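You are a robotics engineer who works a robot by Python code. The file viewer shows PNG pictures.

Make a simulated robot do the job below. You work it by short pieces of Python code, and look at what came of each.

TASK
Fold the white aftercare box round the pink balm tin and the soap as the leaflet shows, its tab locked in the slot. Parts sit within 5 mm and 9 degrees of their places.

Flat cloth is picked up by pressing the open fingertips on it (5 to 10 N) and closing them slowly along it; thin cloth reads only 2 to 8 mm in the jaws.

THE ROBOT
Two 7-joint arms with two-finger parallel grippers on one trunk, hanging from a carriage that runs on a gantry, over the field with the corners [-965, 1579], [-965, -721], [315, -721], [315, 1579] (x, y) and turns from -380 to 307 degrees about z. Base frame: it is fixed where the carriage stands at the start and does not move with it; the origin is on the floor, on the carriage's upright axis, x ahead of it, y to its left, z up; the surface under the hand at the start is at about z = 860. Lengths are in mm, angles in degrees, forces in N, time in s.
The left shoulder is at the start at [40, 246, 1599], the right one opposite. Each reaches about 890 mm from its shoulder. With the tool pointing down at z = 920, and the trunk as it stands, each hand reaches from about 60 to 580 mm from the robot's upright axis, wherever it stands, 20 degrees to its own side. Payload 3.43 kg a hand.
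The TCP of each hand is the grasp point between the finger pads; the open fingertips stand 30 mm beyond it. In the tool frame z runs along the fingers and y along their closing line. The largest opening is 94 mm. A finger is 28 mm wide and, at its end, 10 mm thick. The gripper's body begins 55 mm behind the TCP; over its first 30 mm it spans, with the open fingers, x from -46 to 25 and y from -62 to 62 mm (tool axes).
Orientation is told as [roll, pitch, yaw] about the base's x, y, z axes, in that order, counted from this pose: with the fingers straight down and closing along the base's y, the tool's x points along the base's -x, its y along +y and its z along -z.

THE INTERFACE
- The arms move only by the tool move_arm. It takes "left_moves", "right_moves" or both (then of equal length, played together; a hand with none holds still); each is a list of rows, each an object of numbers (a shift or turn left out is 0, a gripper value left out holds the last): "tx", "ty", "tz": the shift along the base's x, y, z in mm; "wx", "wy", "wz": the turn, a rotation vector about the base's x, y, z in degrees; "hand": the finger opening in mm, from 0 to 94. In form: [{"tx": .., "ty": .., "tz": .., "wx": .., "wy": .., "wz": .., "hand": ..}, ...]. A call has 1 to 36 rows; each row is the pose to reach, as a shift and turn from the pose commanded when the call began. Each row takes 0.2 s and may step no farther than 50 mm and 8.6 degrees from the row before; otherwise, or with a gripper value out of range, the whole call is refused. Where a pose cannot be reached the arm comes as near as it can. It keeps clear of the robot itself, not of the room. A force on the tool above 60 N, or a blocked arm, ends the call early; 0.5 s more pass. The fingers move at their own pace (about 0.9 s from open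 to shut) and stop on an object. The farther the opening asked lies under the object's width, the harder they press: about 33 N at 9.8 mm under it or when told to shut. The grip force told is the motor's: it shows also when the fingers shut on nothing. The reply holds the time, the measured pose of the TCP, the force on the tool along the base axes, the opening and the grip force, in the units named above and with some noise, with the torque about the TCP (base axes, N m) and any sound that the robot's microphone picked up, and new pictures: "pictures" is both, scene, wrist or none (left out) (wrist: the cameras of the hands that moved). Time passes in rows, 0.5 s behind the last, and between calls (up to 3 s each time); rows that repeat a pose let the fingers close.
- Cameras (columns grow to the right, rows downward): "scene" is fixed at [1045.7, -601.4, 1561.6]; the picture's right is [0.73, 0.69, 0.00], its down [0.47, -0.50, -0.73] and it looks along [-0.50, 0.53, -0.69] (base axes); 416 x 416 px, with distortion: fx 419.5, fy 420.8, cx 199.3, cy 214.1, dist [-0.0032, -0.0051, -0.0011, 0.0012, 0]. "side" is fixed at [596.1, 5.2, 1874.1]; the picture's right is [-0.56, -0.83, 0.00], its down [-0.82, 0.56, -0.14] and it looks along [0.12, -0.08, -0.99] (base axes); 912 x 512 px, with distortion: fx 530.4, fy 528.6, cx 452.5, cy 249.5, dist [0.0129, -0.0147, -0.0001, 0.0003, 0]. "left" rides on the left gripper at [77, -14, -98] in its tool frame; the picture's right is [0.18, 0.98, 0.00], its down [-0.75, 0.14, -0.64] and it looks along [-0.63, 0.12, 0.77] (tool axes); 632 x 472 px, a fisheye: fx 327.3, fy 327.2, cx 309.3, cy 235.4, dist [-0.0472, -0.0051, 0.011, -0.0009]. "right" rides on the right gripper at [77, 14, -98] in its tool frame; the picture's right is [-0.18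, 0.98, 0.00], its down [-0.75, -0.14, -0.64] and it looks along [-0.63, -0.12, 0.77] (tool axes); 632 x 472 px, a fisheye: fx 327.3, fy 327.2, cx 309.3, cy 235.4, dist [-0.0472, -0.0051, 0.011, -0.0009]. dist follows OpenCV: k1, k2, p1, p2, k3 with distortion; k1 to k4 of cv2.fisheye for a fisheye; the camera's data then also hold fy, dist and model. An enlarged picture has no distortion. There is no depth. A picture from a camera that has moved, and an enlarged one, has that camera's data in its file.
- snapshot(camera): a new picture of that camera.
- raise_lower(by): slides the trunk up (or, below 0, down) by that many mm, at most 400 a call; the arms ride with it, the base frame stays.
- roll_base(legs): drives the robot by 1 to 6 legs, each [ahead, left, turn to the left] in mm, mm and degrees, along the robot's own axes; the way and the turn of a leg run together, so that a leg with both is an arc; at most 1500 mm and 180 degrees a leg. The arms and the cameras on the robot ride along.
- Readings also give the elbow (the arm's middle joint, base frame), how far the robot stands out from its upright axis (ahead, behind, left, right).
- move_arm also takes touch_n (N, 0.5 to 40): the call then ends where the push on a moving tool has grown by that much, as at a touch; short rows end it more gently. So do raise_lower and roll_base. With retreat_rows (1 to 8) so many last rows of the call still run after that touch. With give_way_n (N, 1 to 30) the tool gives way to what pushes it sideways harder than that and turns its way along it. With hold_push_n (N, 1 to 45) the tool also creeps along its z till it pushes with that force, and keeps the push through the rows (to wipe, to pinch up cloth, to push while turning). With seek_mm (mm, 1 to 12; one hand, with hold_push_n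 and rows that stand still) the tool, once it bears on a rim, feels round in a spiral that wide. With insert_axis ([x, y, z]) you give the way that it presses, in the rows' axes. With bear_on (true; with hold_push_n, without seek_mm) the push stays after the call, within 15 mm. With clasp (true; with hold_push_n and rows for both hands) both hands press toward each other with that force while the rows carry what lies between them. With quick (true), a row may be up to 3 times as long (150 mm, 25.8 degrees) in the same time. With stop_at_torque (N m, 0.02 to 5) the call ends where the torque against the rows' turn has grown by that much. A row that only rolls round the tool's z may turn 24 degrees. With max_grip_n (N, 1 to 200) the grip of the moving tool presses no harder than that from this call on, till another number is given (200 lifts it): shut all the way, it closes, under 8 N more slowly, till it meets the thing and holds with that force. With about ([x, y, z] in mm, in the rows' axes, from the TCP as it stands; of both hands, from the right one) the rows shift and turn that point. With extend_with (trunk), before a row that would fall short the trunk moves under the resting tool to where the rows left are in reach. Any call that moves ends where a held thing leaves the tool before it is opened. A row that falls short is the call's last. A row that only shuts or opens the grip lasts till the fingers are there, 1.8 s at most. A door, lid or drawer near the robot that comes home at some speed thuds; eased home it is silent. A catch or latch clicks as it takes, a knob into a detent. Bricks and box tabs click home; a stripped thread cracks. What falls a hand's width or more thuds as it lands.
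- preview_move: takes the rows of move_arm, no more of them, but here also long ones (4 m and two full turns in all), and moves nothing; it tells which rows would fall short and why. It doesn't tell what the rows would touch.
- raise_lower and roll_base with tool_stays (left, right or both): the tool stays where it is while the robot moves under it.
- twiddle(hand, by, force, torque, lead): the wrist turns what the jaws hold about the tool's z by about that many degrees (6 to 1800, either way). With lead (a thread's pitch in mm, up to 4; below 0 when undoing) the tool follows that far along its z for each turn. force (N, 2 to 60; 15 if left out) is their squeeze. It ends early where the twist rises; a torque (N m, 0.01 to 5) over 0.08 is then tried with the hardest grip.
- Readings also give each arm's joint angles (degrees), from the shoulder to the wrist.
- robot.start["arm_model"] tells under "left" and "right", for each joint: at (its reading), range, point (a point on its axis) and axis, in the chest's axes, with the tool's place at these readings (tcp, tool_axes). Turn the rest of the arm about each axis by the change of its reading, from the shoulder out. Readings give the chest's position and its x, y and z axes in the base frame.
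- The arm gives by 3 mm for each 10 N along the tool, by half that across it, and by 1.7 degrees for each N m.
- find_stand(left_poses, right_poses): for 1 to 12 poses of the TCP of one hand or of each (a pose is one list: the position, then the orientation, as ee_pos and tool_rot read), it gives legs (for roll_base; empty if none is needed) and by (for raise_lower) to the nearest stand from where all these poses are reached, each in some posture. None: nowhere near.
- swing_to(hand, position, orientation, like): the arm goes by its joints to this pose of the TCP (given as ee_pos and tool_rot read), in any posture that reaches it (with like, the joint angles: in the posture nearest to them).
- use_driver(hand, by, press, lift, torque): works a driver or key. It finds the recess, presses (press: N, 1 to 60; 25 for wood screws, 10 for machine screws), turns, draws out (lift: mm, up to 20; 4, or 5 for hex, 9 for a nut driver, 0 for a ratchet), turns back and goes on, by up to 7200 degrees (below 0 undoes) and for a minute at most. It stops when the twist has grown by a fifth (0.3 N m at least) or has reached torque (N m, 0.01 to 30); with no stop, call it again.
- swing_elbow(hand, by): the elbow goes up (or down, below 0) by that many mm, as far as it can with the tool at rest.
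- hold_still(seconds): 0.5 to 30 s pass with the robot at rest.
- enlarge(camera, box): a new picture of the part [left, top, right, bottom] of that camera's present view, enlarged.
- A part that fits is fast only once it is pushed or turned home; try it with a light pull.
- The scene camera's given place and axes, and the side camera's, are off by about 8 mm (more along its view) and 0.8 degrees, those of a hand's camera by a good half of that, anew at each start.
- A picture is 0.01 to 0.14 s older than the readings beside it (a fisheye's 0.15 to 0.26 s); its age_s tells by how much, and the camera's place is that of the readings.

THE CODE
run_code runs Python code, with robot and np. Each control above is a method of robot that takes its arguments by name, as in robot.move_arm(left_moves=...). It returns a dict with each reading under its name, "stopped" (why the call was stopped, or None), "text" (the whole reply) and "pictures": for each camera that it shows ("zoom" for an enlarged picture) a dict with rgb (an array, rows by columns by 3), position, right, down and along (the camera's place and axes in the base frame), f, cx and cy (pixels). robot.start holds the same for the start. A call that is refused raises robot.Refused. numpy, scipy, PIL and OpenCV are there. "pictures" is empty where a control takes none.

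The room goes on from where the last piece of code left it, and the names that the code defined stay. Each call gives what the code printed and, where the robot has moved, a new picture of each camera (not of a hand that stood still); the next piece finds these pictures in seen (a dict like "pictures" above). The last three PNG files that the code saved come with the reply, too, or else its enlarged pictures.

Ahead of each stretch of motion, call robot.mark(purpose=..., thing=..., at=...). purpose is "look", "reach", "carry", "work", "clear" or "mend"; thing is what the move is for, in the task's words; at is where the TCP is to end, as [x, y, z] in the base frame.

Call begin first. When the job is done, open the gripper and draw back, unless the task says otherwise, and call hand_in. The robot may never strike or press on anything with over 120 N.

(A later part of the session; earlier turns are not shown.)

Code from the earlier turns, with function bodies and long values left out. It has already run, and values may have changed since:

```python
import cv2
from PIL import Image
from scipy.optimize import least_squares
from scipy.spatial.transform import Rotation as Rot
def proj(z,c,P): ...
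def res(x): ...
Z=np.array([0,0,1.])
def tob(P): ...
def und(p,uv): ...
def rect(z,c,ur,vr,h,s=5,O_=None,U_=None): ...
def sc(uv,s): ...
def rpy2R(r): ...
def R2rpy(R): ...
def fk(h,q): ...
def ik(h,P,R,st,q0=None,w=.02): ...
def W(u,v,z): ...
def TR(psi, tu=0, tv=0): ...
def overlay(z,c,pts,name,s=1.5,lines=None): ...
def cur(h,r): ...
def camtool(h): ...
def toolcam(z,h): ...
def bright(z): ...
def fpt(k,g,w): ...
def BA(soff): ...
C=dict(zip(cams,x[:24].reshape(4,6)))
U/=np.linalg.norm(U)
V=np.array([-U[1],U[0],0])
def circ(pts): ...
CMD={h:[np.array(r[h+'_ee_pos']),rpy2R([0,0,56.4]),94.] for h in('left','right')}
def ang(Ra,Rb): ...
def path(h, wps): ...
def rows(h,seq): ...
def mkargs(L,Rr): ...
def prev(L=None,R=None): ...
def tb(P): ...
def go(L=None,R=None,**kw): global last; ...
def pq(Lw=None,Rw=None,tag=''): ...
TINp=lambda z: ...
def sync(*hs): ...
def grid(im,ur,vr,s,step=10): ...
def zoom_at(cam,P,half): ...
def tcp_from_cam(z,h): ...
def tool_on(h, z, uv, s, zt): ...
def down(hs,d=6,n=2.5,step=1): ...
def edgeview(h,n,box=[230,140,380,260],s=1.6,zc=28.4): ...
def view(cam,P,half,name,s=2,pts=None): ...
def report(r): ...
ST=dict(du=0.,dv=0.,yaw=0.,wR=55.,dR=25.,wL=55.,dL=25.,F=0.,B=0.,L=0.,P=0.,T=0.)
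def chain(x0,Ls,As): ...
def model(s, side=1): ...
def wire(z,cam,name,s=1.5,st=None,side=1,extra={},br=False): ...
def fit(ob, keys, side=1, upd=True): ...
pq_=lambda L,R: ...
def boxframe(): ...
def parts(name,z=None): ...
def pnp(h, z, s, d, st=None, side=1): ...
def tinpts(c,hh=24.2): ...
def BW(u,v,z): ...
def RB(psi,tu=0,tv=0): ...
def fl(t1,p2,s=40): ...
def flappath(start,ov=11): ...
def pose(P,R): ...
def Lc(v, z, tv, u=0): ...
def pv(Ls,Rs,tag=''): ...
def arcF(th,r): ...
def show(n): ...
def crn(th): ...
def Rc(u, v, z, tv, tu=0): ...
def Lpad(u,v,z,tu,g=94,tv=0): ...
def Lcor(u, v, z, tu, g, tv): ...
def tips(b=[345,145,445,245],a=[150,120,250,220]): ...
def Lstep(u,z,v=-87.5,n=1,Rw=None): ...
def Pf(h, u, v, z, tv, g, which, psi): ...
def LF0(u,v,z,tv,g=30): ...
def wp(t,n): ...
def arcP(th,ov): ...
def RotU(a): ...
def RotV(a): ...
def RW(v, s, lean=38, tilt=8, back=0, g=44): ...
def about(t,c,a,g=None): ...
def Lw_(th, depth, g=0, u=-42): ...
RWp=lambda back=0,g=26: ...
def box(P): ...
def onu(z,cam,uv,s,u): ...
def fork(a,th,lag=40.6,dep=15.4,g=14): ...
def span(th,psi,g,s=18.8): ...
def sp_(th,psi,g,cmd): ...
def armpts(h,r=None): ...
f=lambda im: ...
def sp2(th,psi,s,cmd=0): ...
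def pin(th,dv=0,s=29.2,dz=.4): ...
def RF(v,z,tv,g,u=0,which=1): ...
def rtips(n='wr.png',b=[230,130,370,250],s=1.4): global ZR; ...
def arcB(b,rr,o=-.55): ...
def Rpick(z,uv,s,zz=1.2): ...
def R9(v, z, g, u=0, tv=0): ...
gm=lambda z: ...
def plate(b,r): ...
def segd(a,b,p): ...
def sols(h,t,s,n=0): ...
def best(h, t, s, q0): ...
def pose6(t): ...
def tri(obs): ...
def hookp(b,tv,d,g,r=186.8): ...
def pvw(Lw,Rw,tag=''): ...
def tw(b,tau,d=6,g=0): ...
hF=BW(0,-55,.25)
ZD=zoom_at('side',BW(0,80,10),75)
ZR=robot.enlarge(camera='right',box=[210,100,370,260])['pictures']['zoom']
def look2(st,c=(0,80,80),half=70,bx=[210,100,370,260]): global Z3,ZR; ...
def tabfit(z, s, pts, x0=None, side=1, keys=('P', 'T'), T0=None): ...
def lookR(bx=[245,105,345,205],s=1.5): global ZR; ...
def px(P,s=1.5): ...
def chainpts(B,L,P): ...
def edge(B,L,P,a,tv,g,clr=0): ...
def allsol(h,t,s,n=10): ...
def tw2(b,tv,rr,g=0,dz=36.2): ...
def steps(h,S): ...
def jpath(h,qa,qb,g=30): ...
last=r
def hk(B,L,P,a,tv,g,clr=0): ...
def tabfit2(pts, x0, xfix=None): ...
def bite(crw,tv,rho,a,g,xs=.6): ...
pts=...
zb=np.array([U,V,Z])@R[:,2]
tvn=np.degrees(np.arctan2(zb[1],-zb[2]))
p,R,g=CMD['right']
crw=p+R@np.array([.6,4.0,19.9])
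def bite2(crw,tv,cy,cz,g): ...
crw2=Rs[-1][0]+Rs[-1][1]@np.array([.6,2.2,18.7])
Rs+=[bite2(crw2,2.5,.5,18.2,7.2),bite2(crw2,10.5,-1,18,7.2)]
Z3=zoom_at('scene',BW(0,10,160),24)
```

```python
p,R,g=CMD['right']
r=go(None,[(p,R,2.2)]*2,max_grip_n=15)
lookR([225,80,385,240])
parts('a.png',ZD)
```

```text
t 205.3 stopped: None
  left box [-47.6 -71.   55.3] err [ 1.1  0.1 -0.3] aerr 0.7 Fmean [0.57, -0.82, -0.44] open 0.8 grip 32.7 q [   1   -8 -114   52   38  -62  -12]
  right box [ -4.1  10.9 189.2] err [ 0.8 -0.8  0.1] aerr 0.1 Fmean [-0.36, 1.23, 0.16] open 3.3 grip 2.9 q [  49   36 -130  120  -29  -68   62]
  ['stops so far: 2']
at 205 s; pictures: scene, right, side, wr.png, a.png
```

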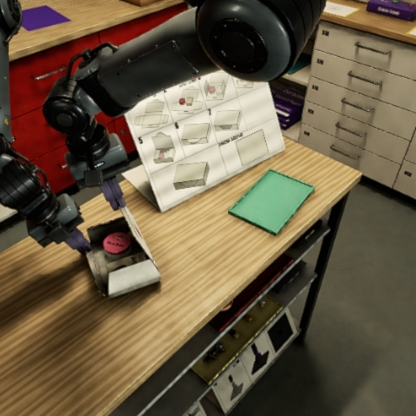

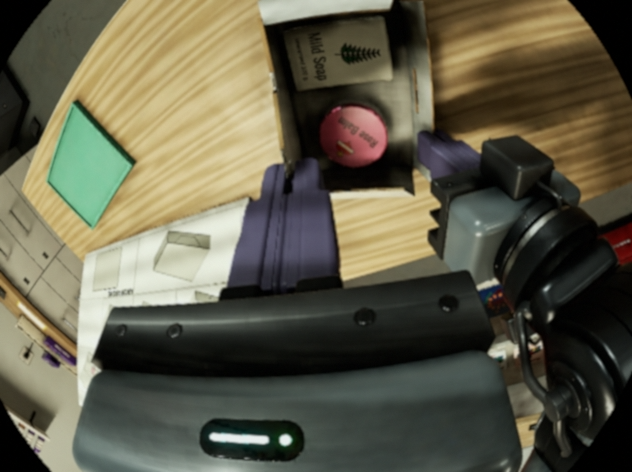

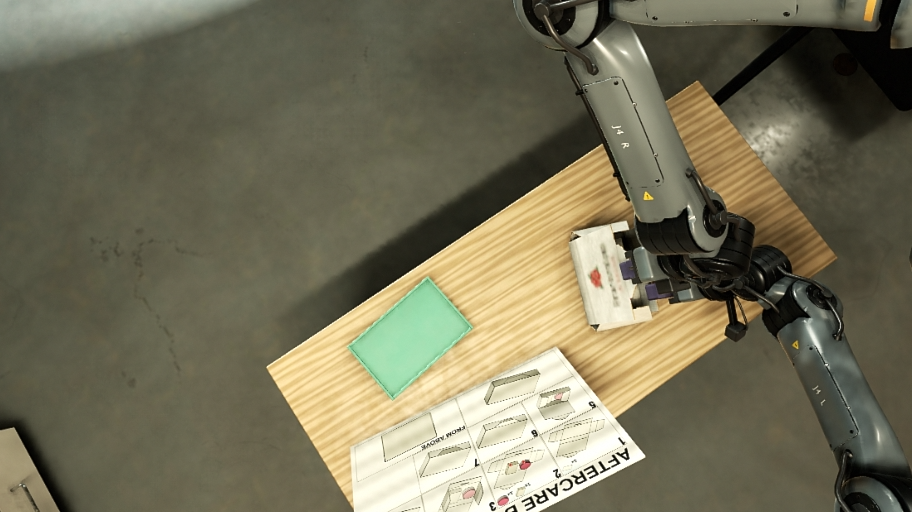

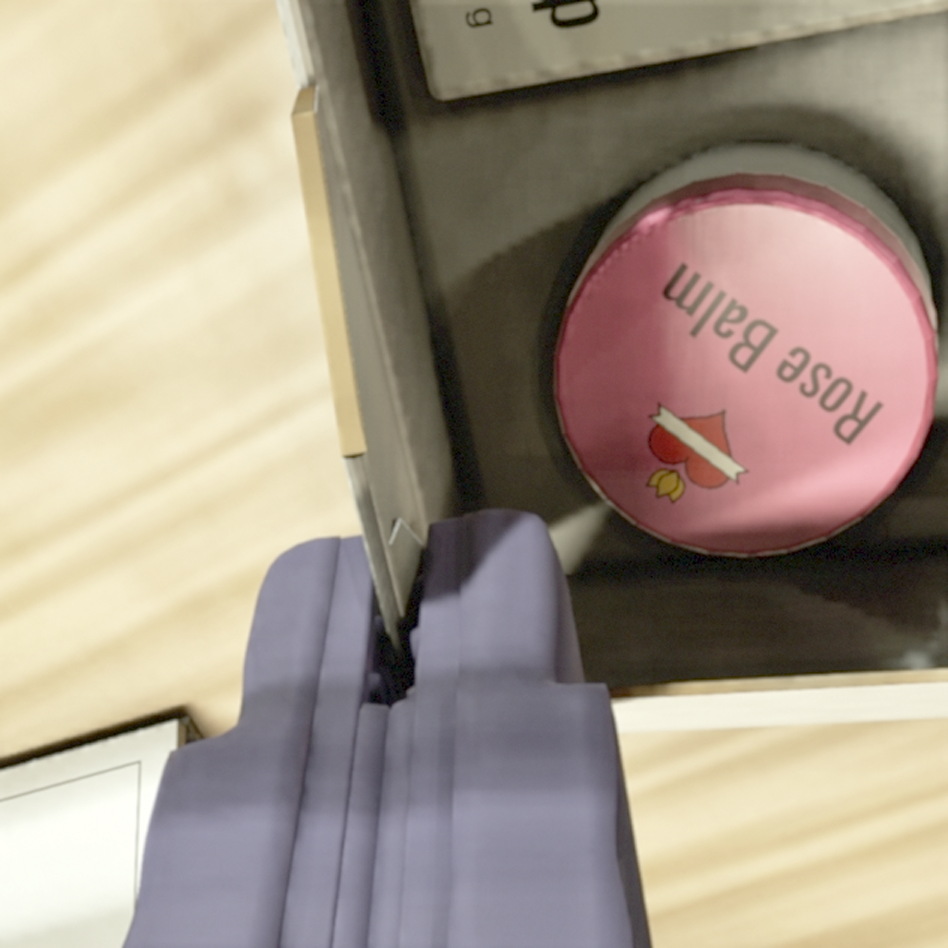

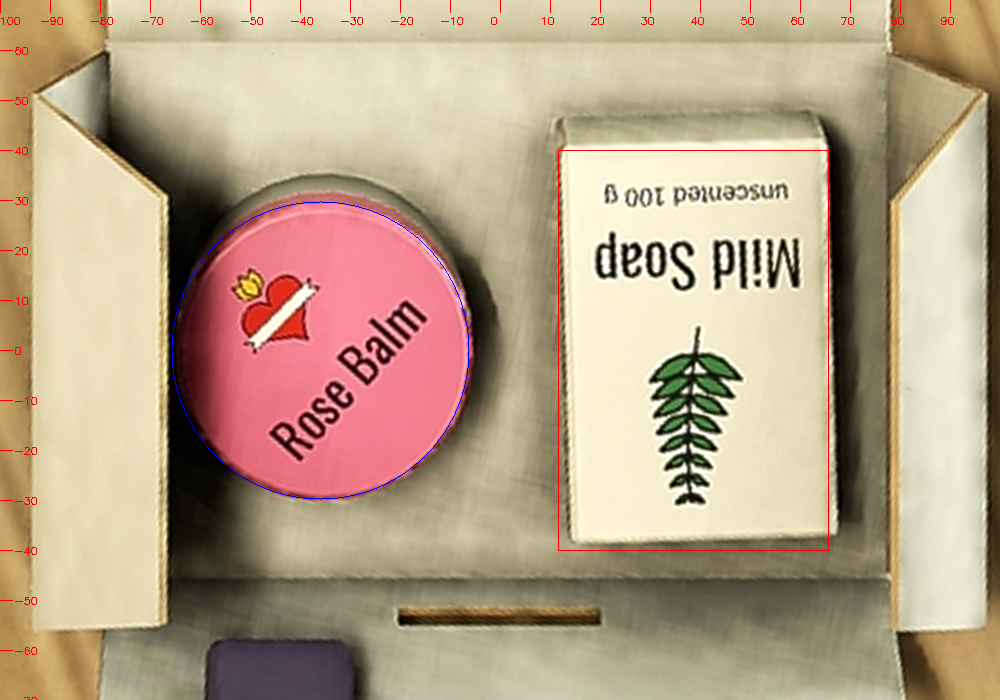

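```python
def Lf(u,v,z,tv,g=0):
    # left hand, closing along v: the far finger's outer end edge at (u,v,z)
    Rr=RB(0,0,tv); y_=Rr[:,1]*np.sign(Rr[:,1]@V); return (BW(u,v,z)-30.8*Rr[:,2]-(g/2+10)*y_,Rr,g)
def onlid(B,dirn,s,tv,g,which=1,out=0,clr=0):
    # right hand: a finger's inner (out=0) or outer (out=10) end edge on the lid's outer face, s from the lid crease
    b_,d_=np.radians([B,dirn]); K_=np.array([55+38.5*np.cos(b_),.25+38.5*np.sin(b_)]); E=K_+s*np.array([np.cos(d_),np.sin(d_)])+(.95+clr)*np.array([np.sin(d_),-np.cos(d_)])
    t_=RF(E[0],E[1],tv,g+2*out,0,which); return (t_[0],t_[1],g)
RQ={'now':tuple(CMD['right']),'a':onlid(92,118,122,-22,40),'b':onlid(90,136,110,-45,30),'c':onlid(90,156,92,-20,60,-1),'d':onlid(90,172,82,-2,86,-1),'e':onlid(90,180,80,-7,80,-1)}
LQ={'now':tuple(CMD['left']),'pre':Lf(-66,-92,24,35),'wall':Lf(-66,-56,30,35),'top':Lf(0,-66,56,35),'in':Lf(0,-58,18,35)}
for dy,dz in((185,80),(185,20),(140,60),(100,60),(100,10),(60,40),(20,40),(20,-10)):
    s=(310.5,-538.8+dy,69.9,1480+dz); o=[]
    for h,PP in(('right',RQ),('left',LQ)):
        q0=np.array(last[h+'_joint angles'])
        for k,t in PP.items():
            q0,e,m,pts_=best(h,t,s,q0); o.append('%s%s m%.0f'%(k,'' if e<1 else ' e%.0f'%e,m))
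        o.append('| '+str(np.round(q0).astype(int).tolist())+str(np.round(box(pts_[3])).astype(int).tolist()))
    print(dy,dz,' '.join(o))
```

```text
185 80 now m12 a m22 b m23 c m28 d m36 e m36 | [33, 38, -103, 103, -48, -46, 53][269, 76, 459] now m17 pre m12 wall m14 top m4 in m3 | [-2, -20, -130, 38, 53, -67, -14][-265, -127, 391]
185 20 now m3 a m11 b m23 c m25 d m25 e m28 | [47, 38, -114, 115, -56, -44, 71][266, 126, 437] now m19 pre m11 wall m13 top m6 in m5 | [19, -18, -133, 70, -7, -93, 45][-278, -11, 337]
140 60 now m13 a m23 b m23 c m26 d m31 e m31 | [45, 33, -111, 103, -53, -39, 64][259, 88, 463] now m22 pre m17 wall m17 top m8 in m9 | [2, -14, -123, 50, 64, -67, -30][-277, -144, 359]
100 60 now m17 a m24 b m23 c m26 d m30 e m30 | [50, 29, -112, 99, -54, -33, 66][251, 76, 473] now m26 pre m19 wall m20 top m11 in m12 | [8, -11, -122, 57, 61, -69, -28][-284, -148, 353]
100 10 now m8 a m20 b m23 c m25 d m26 e m26 | [59, 29, -117, 108, -58, -31, 77][252, 104, 461] now m26 pre m18 wall m20 top m15 in m13 | [28, -10, -125, 80, -12, -91, 45][-293, -34, 333]
60 40 now m18 a m24 b m22 c m26 d m28 e m28 | [57, 25, -115, 97, -56, -27, 71][246, 68, 478] now m31 pre m5 wall m11 top m17 in m16 | [30, -7, -128, 76, 6, -85, 30][-294, -65, 362]
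20 40 now m21 a m24 b m21 c m25 d m28 e m28 | [60, 22, -115, 91, -56, -22, 70][239, 45, 487] now m34 pre m24 wall m24 top m15 in m18 | [-8, -5, -83, 68, 65, -42, -68][-279, -291, 329]
20 -10 now m15 a m24 b m21 c m25 d m25 e m26 | [69, 22, -119, 101, -58, -19, 79][243, 66, 479] now m29 pre m21 wall m24 top m20 in m21 | [35, -2, -118, 89, -15, -89, 42][-311, -69, 326]
at 205 s; pictures: none, as the robot has not moved
```

```python
robot.mark(purpose='work',thing='lid of the aftercare box',at=list(CMD['right'][0]))
a=np.radians(69.9)
r=robot.roll_base(legs=[[-145*np.sin(a),-145*np.cos(a),0]],tool_stays='both'); last=r; report(r)
print(r['chest position'],[np.round(box(p)) for p in armpts('right')[3:5]],[np.round(box(p)) for p in armpts('left')[3:5]])
if r['stopped'] is None:
    r=robot.raise_lower(by=-125,tool_stays='both'); last=r; report(r)
    print(r['chest position'],[np.round(box(p)) for p in armpts('right')[3:5]],[np.round(box(p)) for p in armpts('left')[3:5]])
```

```text
t 208.7 stopped: None
  left box [-47.3 -73.7  55.1] err [ 1.4 -2.6 -0.5] aerr 0.7 F [0.56, -1.71, 0.7] open 0.8 grip 33.1 q [  9   3 -99  64  28 -60 -17]
  right box [ -3.7   9.7 188. ] err [ 1.2 -2.  -1.1] aerr 0.1 F [-0.07, 0.19, -0.2] open 3.5 grip 3.2 q [  50   30 -108  107  -54  -54   68]
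  ['stops so far: 2']
[309.2, -499.2, 1621.7] [array([279.,  18., 557.]), array([ 23.,  20., 432.])] [array([-339., -184.,  426.]), array([-108., -184.,  260.])]
t 211.1 stopped: None
  left box [-48.7 -73.   55.1] err [-0.1 -1.9 -0.5] aerr 0.7 F [-0.12, -0.8, -1.4] open 0.8 grip 33.1 q [  20    9 -109   93   40  -82  -23]
  right box [ -4.2  10.1 188.5] err [ 0.7 -1.6 -0.6] aerr 0.2 F [0.54, 0.53, -0.1] open 3.5 grip 2.9 q [  64   28 -106  126  -84  -45  103]
  ['stops so far: 2']
[308.6, -498.4, 1498.8] [array([260.,  69., 495.]), array([-14.,  14., 439.])] [array([-381., -127.,  318.]), array([-116., -182.,  230.])]
at 211 s; pictures: scene, side
```

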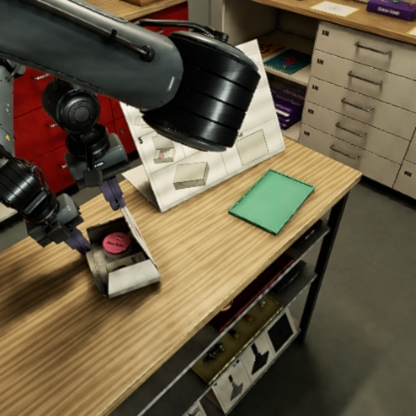

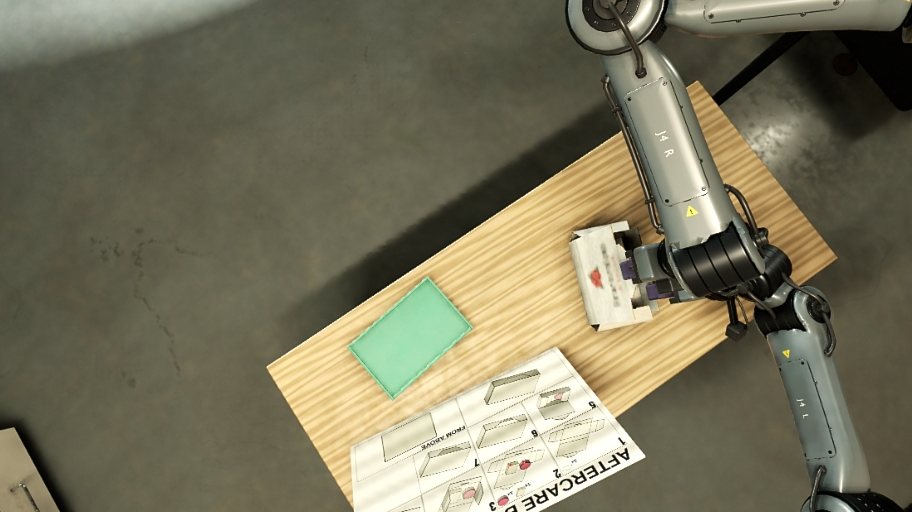

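```python
stn=(308.6,-498.4,69.9,1498.8)
pm,Rm=cur('right',last); print('crease',box(pm+Rm@np.array([.6,-.7,18])),'outer edge',box(pm+Rm@np.array([0,-1.75,30.8])), box(CMD['right'][0]+Rm@np.array([0,-1.75,30.8])))
t_=onlid(92,105.5,125.5,10.5,3.5); print(box(t_[0]),box(CMD['right'][0]))
L1=tuple(CMD['left']); Ls1=[about(L1,hF,a) for a in(2,6,10,14,16)]
R1=[wp(onlid(92,107,125,8,34),2),wp(onlid(92,116,123,-24,34),4)]
Rs1=path('right',R1); steps('right',Rs1); pv(Ls1,Rs1,'step1')
rest=[onlid(90,127,118,-37,30),onlid(88,138,108,-44,30),onlid(90,150,98,-30,50,-1),onlid(90,162,86,-15,86,-1),onlid(90,168,82,-19,80,-1)]
pv(Ls1,Rs1+rest,'all')
n=len(Rs1)+len(rest); Lx=Ls1+[Ls1[-1]]*(n-len(Ls1))+[Lf(-66,-95,24,39),Lf(-66,-56,30,39),Lf(-66,-56,30,39),Lf(-30,-90,60,39),Lf(0,-66,56,39),Lf(0,-58,18,39)]
pv(Lx,Rs1+rest+[rest[-1]]*2+[onlid(90,180,80,-7,80,-1)],'to the end')
```

```text
crease [ -0.2   9.1 170.9] outer edge [ -0.8  12.5 158.5] [ -1.5  14.1 159.1]
[ -1.8  14.  190.3] [ -1.5   6.7 189.1]
right steps mm [6, 3, 1, 1, 0, 0] deg max 8.0 end [ -1.8  -2.1 185.1]
step1 | every row is in reach
all | every row is in reach
to the end | every row is in reach
at 211 s; pictures: scene, side
```

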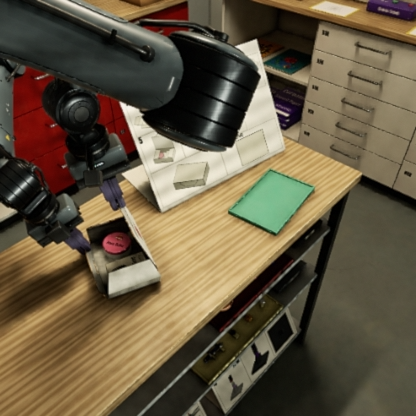

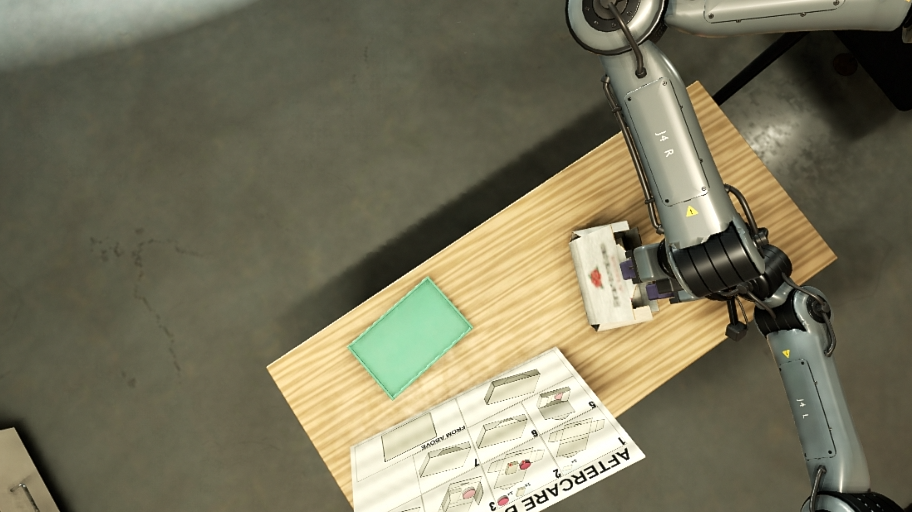

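```python
R1=[wp(onlid(92,111,126,6,34),2),wp(onlid(92,118,123,-24,34),4)]
Rs1=path('right',R1); steps('right',Rs1); steps('left',Ls1)
robot.mark(purpose='work',thing='lid of the aftercare box',at=list(Rs1[-1][0]))
r=go(Ls1,Rs1)
lookR([215,80,395,260])
Z3=zoom_at('scene',BW(0,0,80),62); wire(Z3,'scene','b.png',2.2,st=dict(ST,B=92,L=26,P=2,T=88,F=52),br=True)
```

```text
right steps mm [12, 6, 1, 1, 1, 3] deg max 7.5 end [ -1.8  -6.  183.2]
left steps mm [2, 4, 4, 4, 2] deg max 4.0 end [-44.1 -91.1  47.4]
t 212.8 stopped: None
  left box [-47.1 -87.6  47.6] err [ 1.8 -2.1  0.2] aerr 0.8 F [1.0, -0.9, 2.4] open 0.8 grip 33.5 q [  34   -6 -142   85   57  -91   -7]
  right box [ -4.9  -1.8 183.7] err [ 0.4 -0.8  0.4] aerr 0.4 F [-0.31, 0.52, 1.4] open 34.4 grip 0.5 q [  72   28 -109  111  -72   -1   84]
  ['stops so far: 2']
at 213 s; pictures: scene, right, left, side, wr.png, b.png
```

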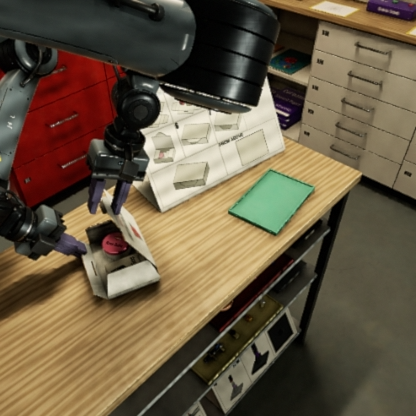

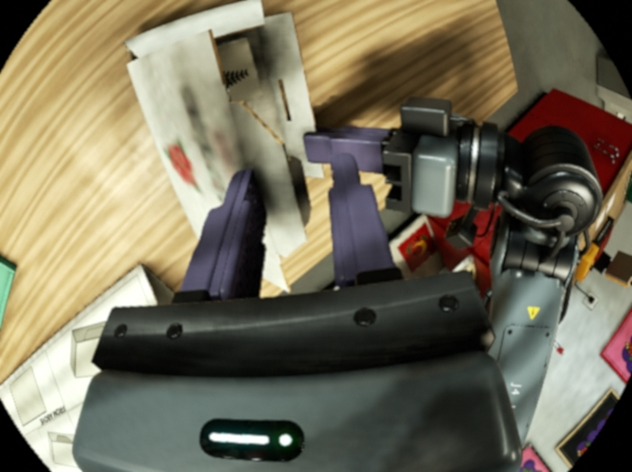

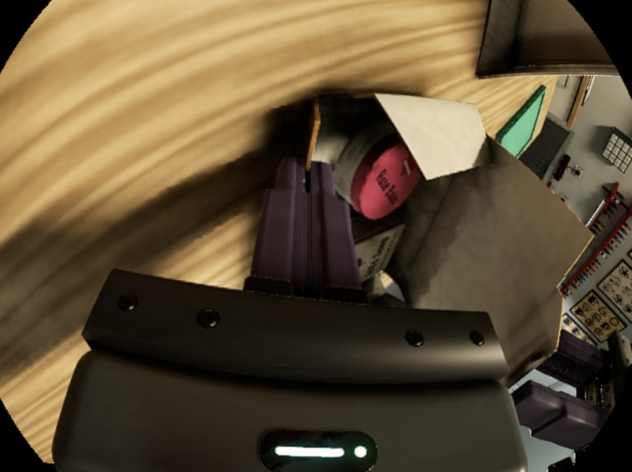

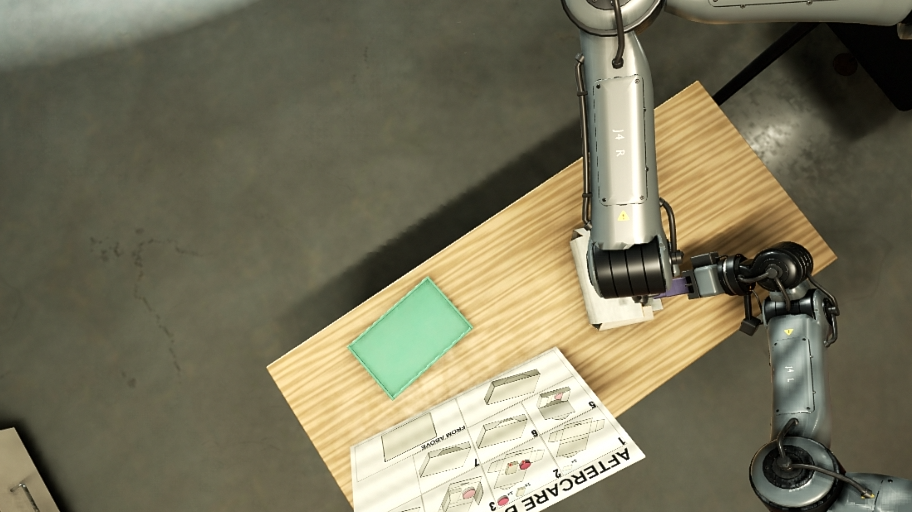

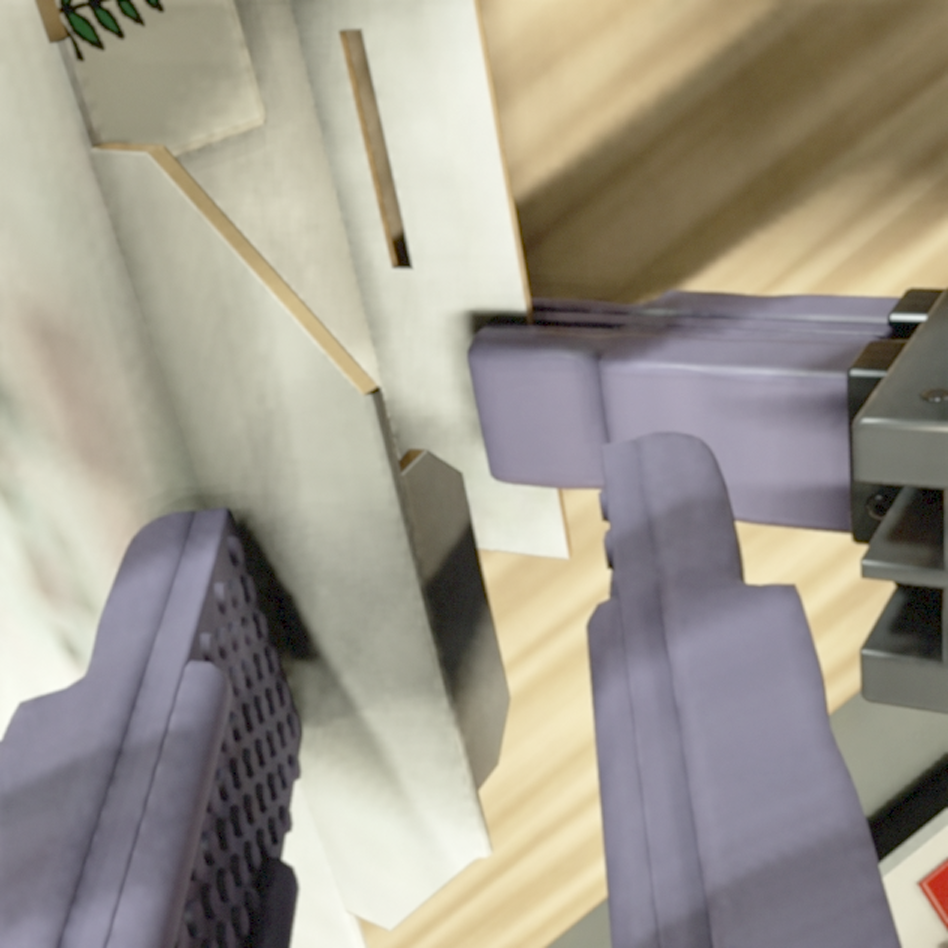

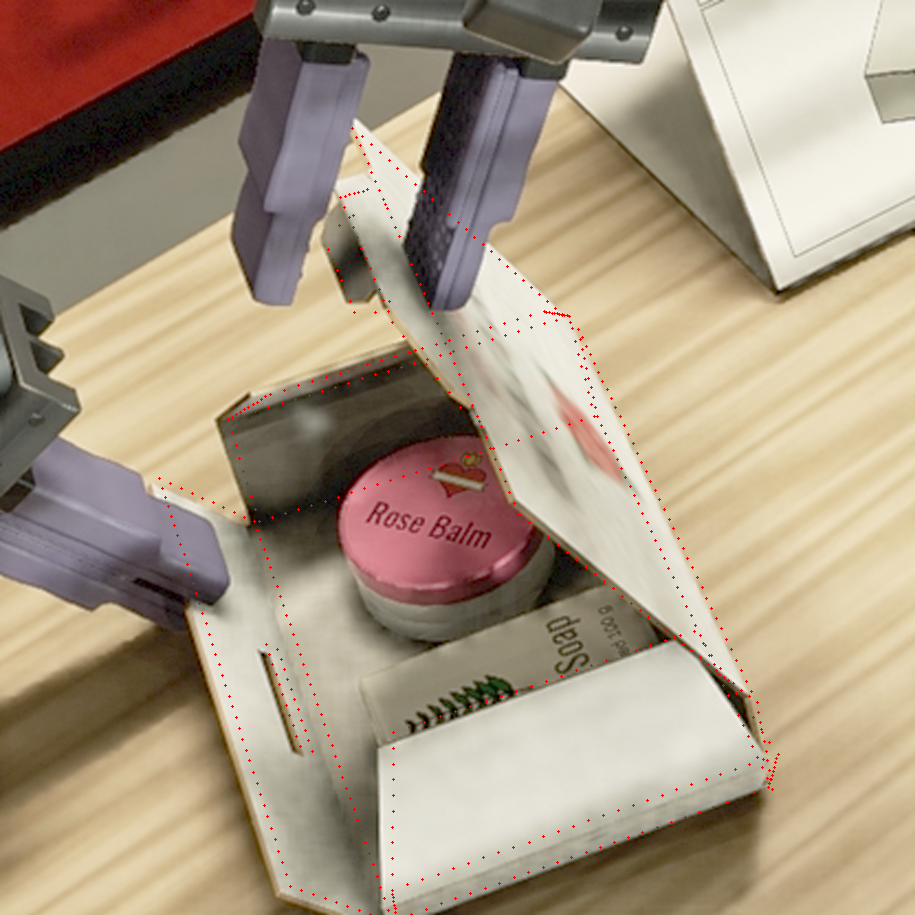

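```python
pts={'PR0o':(93,148),'PR1o':(151,153),'PR1':(163,147),'PR2o':(364,393),'PR2':(377,388),'TR1o':(426,452),'TR2o':(461,472),'TL2o':(510,695),'TL1o':(498,760),'PL2o':(480,858),'PL1o':(391,930)}
x=tabfit(ZR,1.5,pts,x0=[0,-3,20,55,88,0])
ST.update(B=95,L=22,P=0,T=88,F=52)
o=fit([('scene',Z3,2.2,{'WRf':(385,907),'WRb':(767,768),'DRf':(378,745),'FR':(279,890),'FL':(152,485),'GL':(249,521),'SLo':(260,652),'SRo':(294,752),'WLf':(220,421)}),('scene',Z3,2.2,{'LR':(514,500),'LL':(356,120),'KR':(750,697),'KL':(575,330),'PL2':(334,183)},-1)],['du','dv','yaw','F','B','L','wR','dR'],upd=False)
ZL=robot.enlarge(camera='left',box=[290,50,620,380])['pictures']['zoom']; wire(ZL,'left','wl.png',1.5,st=dict(ST,**o),br=True)
```

```text
crease x,y,z [ 1.4  0.  20. ] P dir 51.9 tab 104.6 yaw -0.1 tip [ 1.4  3.9 28.8] rms 0.28
{'du': -3.9, 'dv': 2.5, 'yaw': -1.0, 'F': 50.8, 'B': 93.4, 'L': 23.6, 'wR': 59.7, 'dR': 86.3} rms mm 1.11
at 213 s; pictures: wl.png
```

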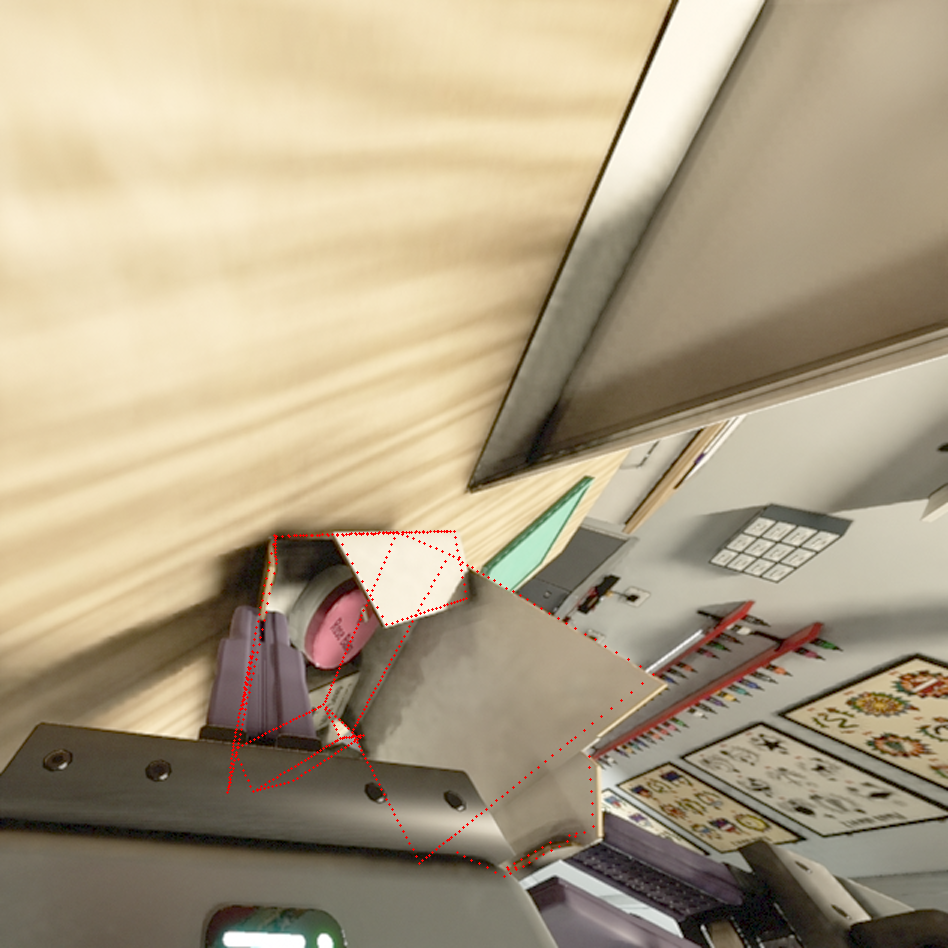

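```python
ST.update(du=-3.9,dv=2.6,yaw=-.95,F=51,B=93.4,L=23.6)
lookR([235,90,345,270])
ZL=robot.enlarge(camera='left',box=[490,320,580,410])['pictures']['zoom']; Image.fromarray(cv2.resize(bright(ZL)['rgb'],None,fx=1.5,fy=1.5,interpolation=cv2.INTER_CUBIC)).save('wl.png')
Z3=zoom_at('scene',BW(0,-12,155),18); Image.fromarray(cv2.resize(bright(Z3)['rgb'],None,fx=2,fy=2,interpolation=cv2.INTER_CUBIC)).save('b.png')
```

```text
at 213 s; pictures: wr.png, wl.png, b.png
```

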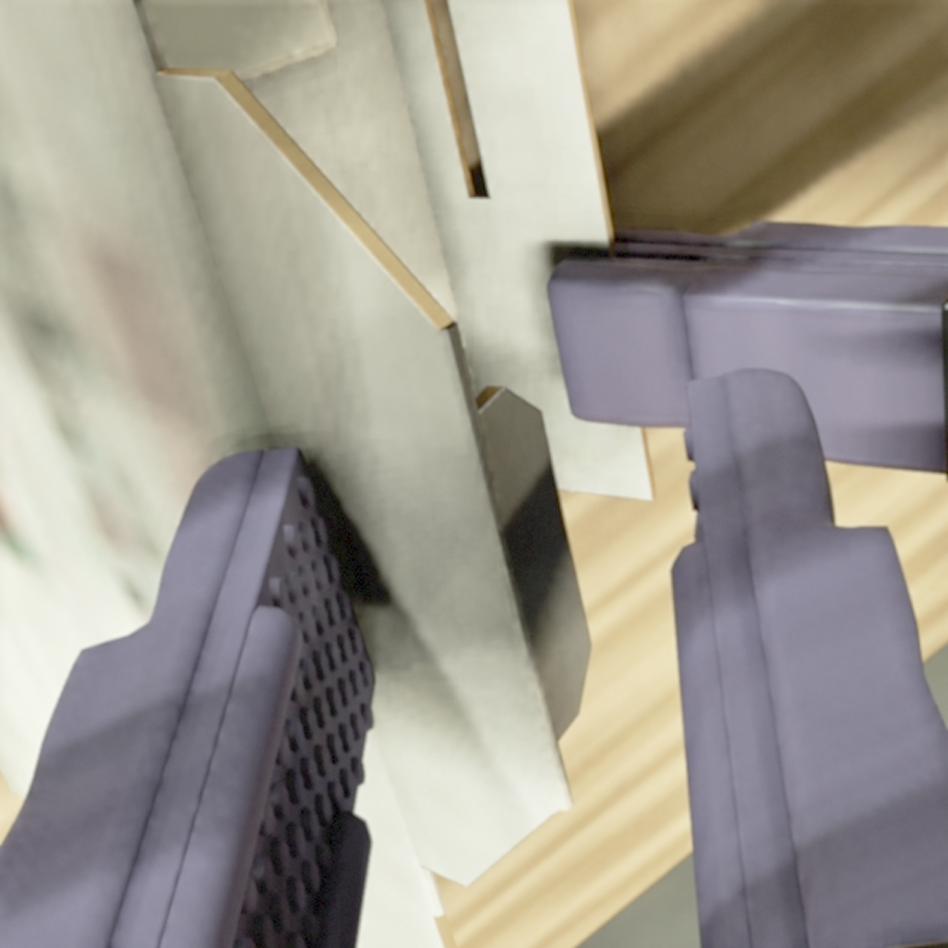

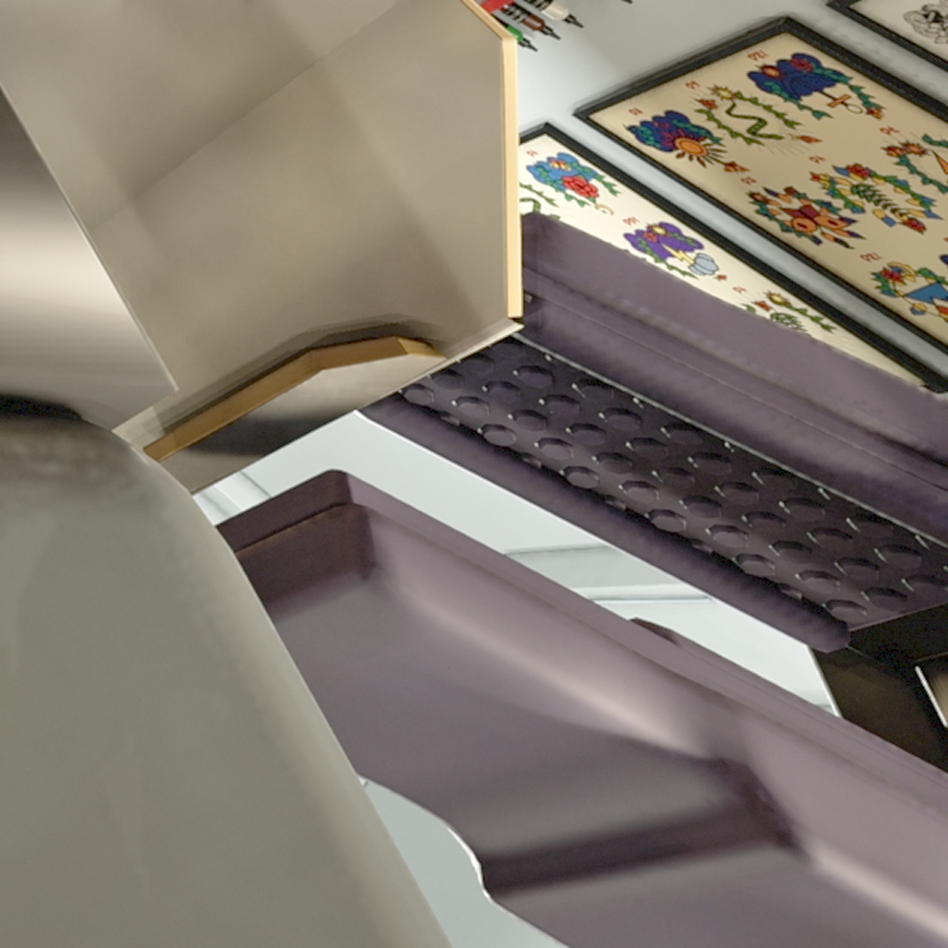

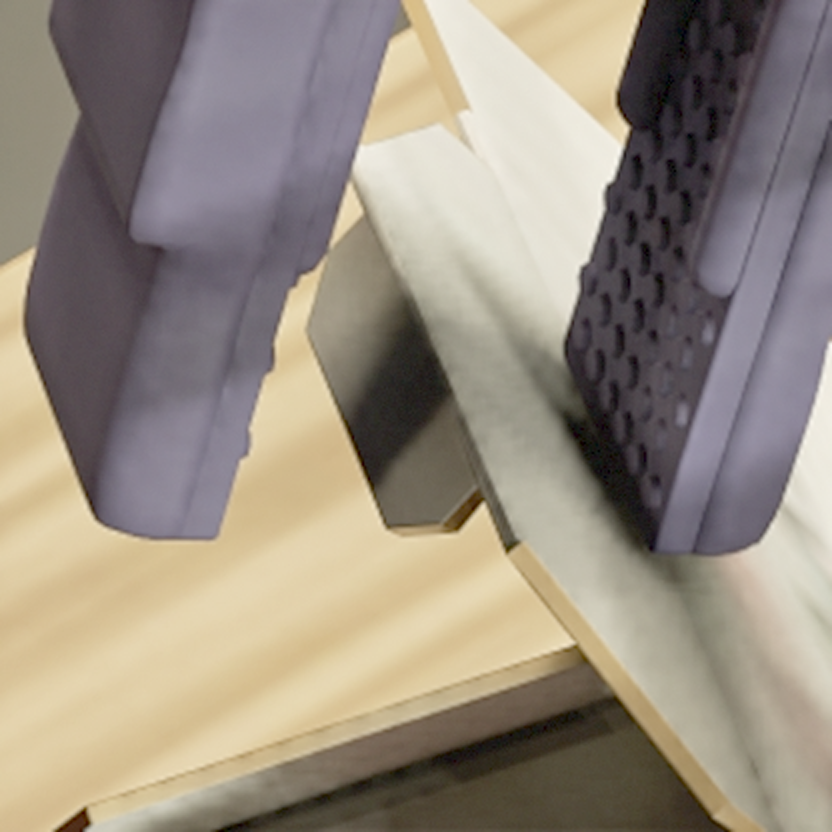

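```python
def PT(dirP,T,Lt=9.6,yaw=0):
    a_,t_=np.radians([dirP,dirP+T]); e=np.array([0,np.cos(a_),np.sin(a_)]); n=np.array([0,-np.sin(a_),np.cos(a_)]); et=np.array([0,np.cos(t_),np.sin(t_)]); nt=np.array([0,-np.sin(t_),np.cos(t_)]); X=np.array([1.,0,0]); P={}
    Q=Rot.from_rotvec([0,0,np.radians(yaw)]).as_matrix()
    for k,sg in(('R',1),('L',-1)):
        for sd,sf in((1,''),(-1,'o')):
            for nm,l,hw in(('0',-26.5,45),('1',-18.8,45),('2',0,25.7)): P['P'+k+nm+sf]=Q@(sg*hw*X+l*e+sd*.95*n)
            for nm,l,hw in(('0',0,17.9),('1',Lt-5.2,17.9),('2',Lt,13)): P['T'+k+nm+sf]=Q@(sg*hw*X+l*et+sd*.95*nt)
    return P
def ptfit(obs,c0,d0,T0,freeL=False):
    def f(x):
        r_=[]
        for i,(cam,z,s,pp) in enumerate(obs):
            P=PT(x[0],x[1],x[2] if freeL else 9.6,x[3]); c=x[4+3*i:7+3*i]
            for k,uv in pp.items():
                Pw=BW(*(P[k]+c)); r_+=list((proj(z,C[cam],Pw)[0]-sc(uv,s))*np.linalg.norm(Pw-z['position'])/z['f'])
            r_+=list(.03*(c-c0))
        return np.r_[r_,.01*(x[2]-9.6),.05*x[3]]
    o=least_squares(f,np.r_[d0,T0,9.6,0,np.tile(c0,len(obs))]); print('P dir %.1f tab %.1f len %.1f yaw %.1f'%tuple(o.x[:4]),np.round(o.x[4:],1),'rms %.2f'%np.sqrt(np.mean(o.fun**2))); return o.x
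oR=('right',ZR,1.5,{'PR1o':(217,78),'PR1':(231,71),'PR2o':(441,330),'PR2':(455,324),'TR1o':(505,389),'TR2o':(541,412),'TL2o':(590,643),'TL1o':(578,709),'PL2o':(561,811),'PL1o':(467,885)})
oL=('left',ZL,1.5,{'PL1':(503,40),'PL1o':(517,41),'PL2':(508,318),'PL2o':(522,316),'TL2':(305,353),'TL2o':(318,371),'TL1':(397,338),'TL1o':(408,354),'TR2':(140,448)})
oS=('scene',Z3,2,{'PL2':(354,152),'PL1o':(440,125),'PR2':(505,555),'PR2o':(522,542),'PR1':(715,818),'TL2o':(307,327),'TR2o':(388,527),'TR1o':(443,526)})
c0=np.array([0,-10,161.])
for ob in([oR],[oL],[oS],[oR,oL,oS]): x=ptfit(ob,c0,118,95)
x=ptfit([oR,oL,oS],c0,118,95,True)
```

```text
P dir 118.9 tab 104.2 len 9.6 yaw 0.5 [  1.5 -12.2 165.2] rms 0.21
P dir 123.7 tab 101.7 len 9.6 yaw -0.4 [  2.  -12.6 165.4] rms 0.43
P dir 119.1 tab 102.8 len 9.6 yaw -0.1 [  2.7 -11.4 166.9] rms 0.34
P dir 120.9 tab 104.1 len 9.6 yaw 0.2 [  1.4 -12.5 165.    1.3 -13.2 165.2   2.3 -11.6 166.5] rms 0.40
P dir 119.5 tab 104.1 len 10.5 yaw 0.1 [  1.4 -12.1 165.1   2.1 -11.6 165.8   0.8 -11.1 165.5] rms 0.34
at 213 s; pictures: none, as the robot has not moved
```

```python
Z3=zoom_at('scene',BW(70,10,25),34); wire(Z3,'scene','b.png',2.2,st=dict(ST,L=24.5),side=-1,br=True)
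ZL=robot.enlarge(camera='left',box=[285,70,505,200])['pictures']['zoom']; wire(ZL,'left','wl.png',1.5,st=dict(ST,L=24.5),side=-1,br=True)
ZR=robot.enlarge(camera='right',box=[110,0,310,130])['pictures']['zoom']; wire(ZR,'right','wr.png',1.5,st=dict(ST,L=24.5),side=-1,br=True)
```

```text
at 213 s; pictures: b.png, wl.png, wr.png
```

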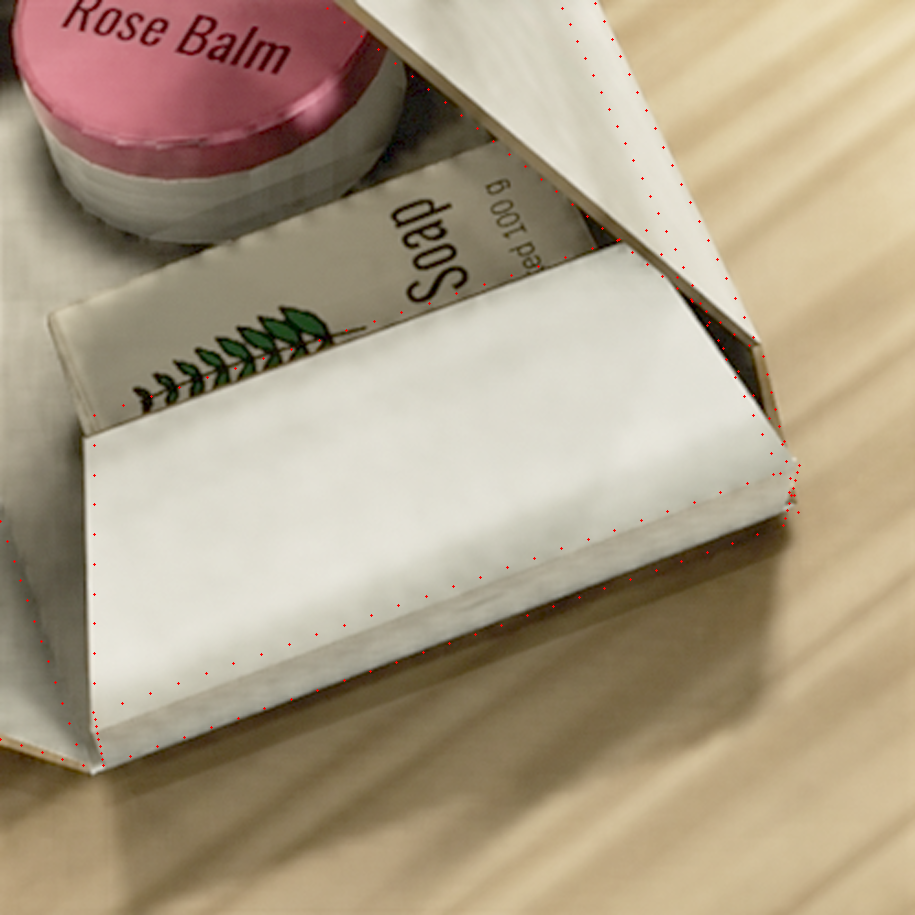

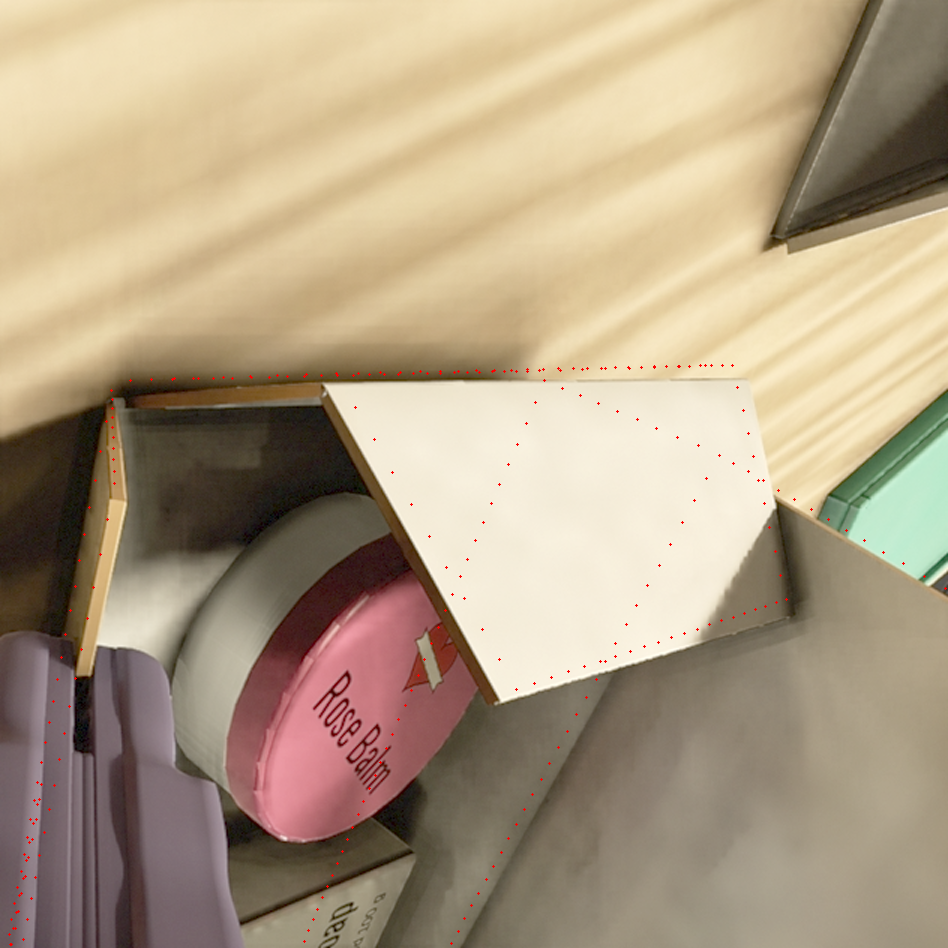

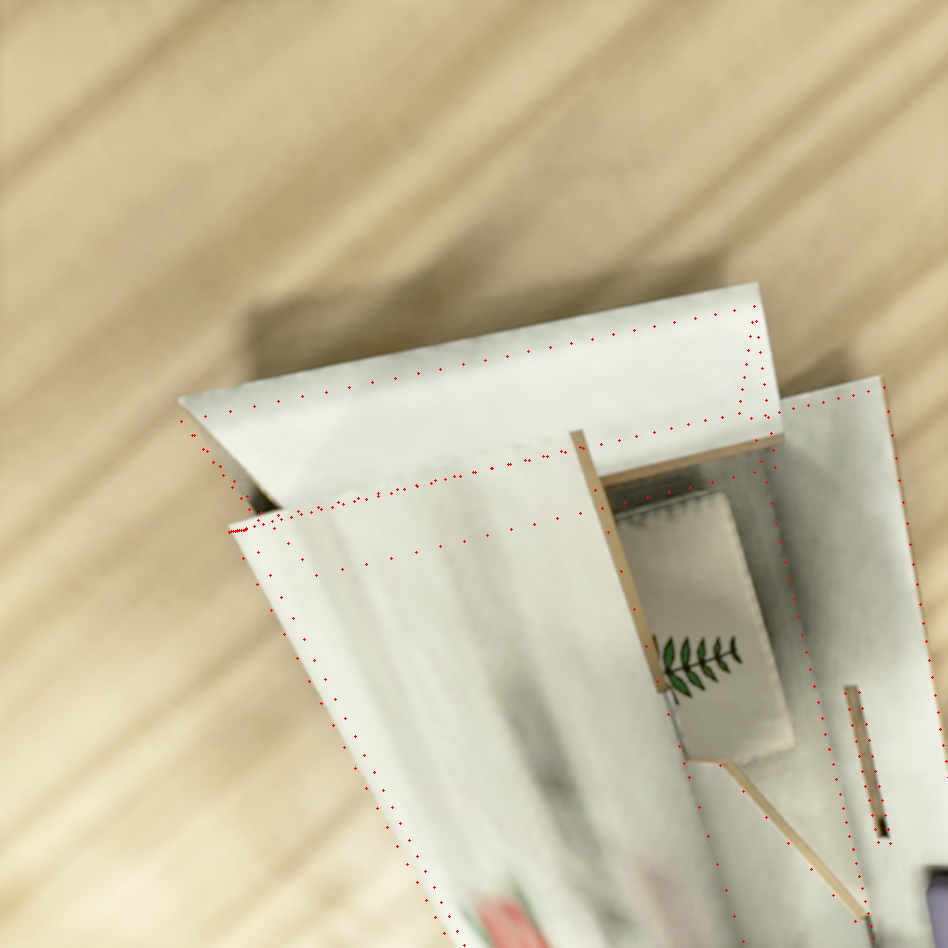

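```python
def tri2(obs): return np.round(box(tri([(z,cam,sc(uv,s)) for z,cam,uv,s in obs])),1)
print('DRf',tri2([(Z3,'scene',(85,437),2.2),(ZR,'right',(781,433),1.5)]))
print('WRf',tri2([(Z3,'scene',(92,733),2.2),(ZR,'right',(757,283),1.5)]))
print('WRb',tri2([(Z3,'scene',(795,462),2.2),(ZR,'right',(180,400),1.5)]))
print('KR',tri2([(Z3,'scene',(763,342),2.2),(ZR,'right',(229,526),1.5)]))
o=fit([('scene',Z3,2.2,{'DRf':(85,437),'WRf':(92,733),'WRb':(795,462),'BRf':(98,771),'BRb':(789,510)}),('right',ZR,1.5,{'WRf':(757,283),'WRb':(180,400),'DRf':(781,433),'FR':(884,378)})],['du','dv','yaw','wR','dR'],side=-1,upd=False)
M=model(dict(ST,**o),0); print({k:np.round(box(M[k]),1) for k in('DRf','DRb','WRb')})
o=fit([('left',ZL,1.5,{'WLf':(327,384),'WLb':(748,381),'DLf':(499,703),'DLb':(793,616),'BLf':(125,403)})],['du','dv','wL','dL'],side=-1,upd=False)
M=model(dict(ST,**o),0); print({k:np.round(box(M[k]),1) for k in('DLf','DLb','WLb')})
```

```text
DRf [ 76.6 -43.1  66.4]
WRf [ 99.5 -54.3  32.1]
WRb [98.6 51.4 35.9]
KR [81.  53.2 42.8]
{'du': -3.2, 'dv': 0.6, 'yaw': -0.4, 'wR': 62.1, 'dR': 61.7} rms mm 1.30
{'DRf': array([ 75.9, -42.2,  64.9]), 'DRb': array([75.1, 39.6, 64.9]), 'WRb': array([97.2, 51.9, 31.6])}
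{'du': -2.1, 'dv': 3.5, 'wL': 71.5, 'dL': 59.1} rms mm 1.89
{'DLf': array([-63.8, -40. ,  64.3]), 'DLb': array([-63.8,  41.8,  64.3]), 'WLb': array([-89.9,  53.9,  33.9])}
at 213 s; pictures: none, as the robot has not moved
```

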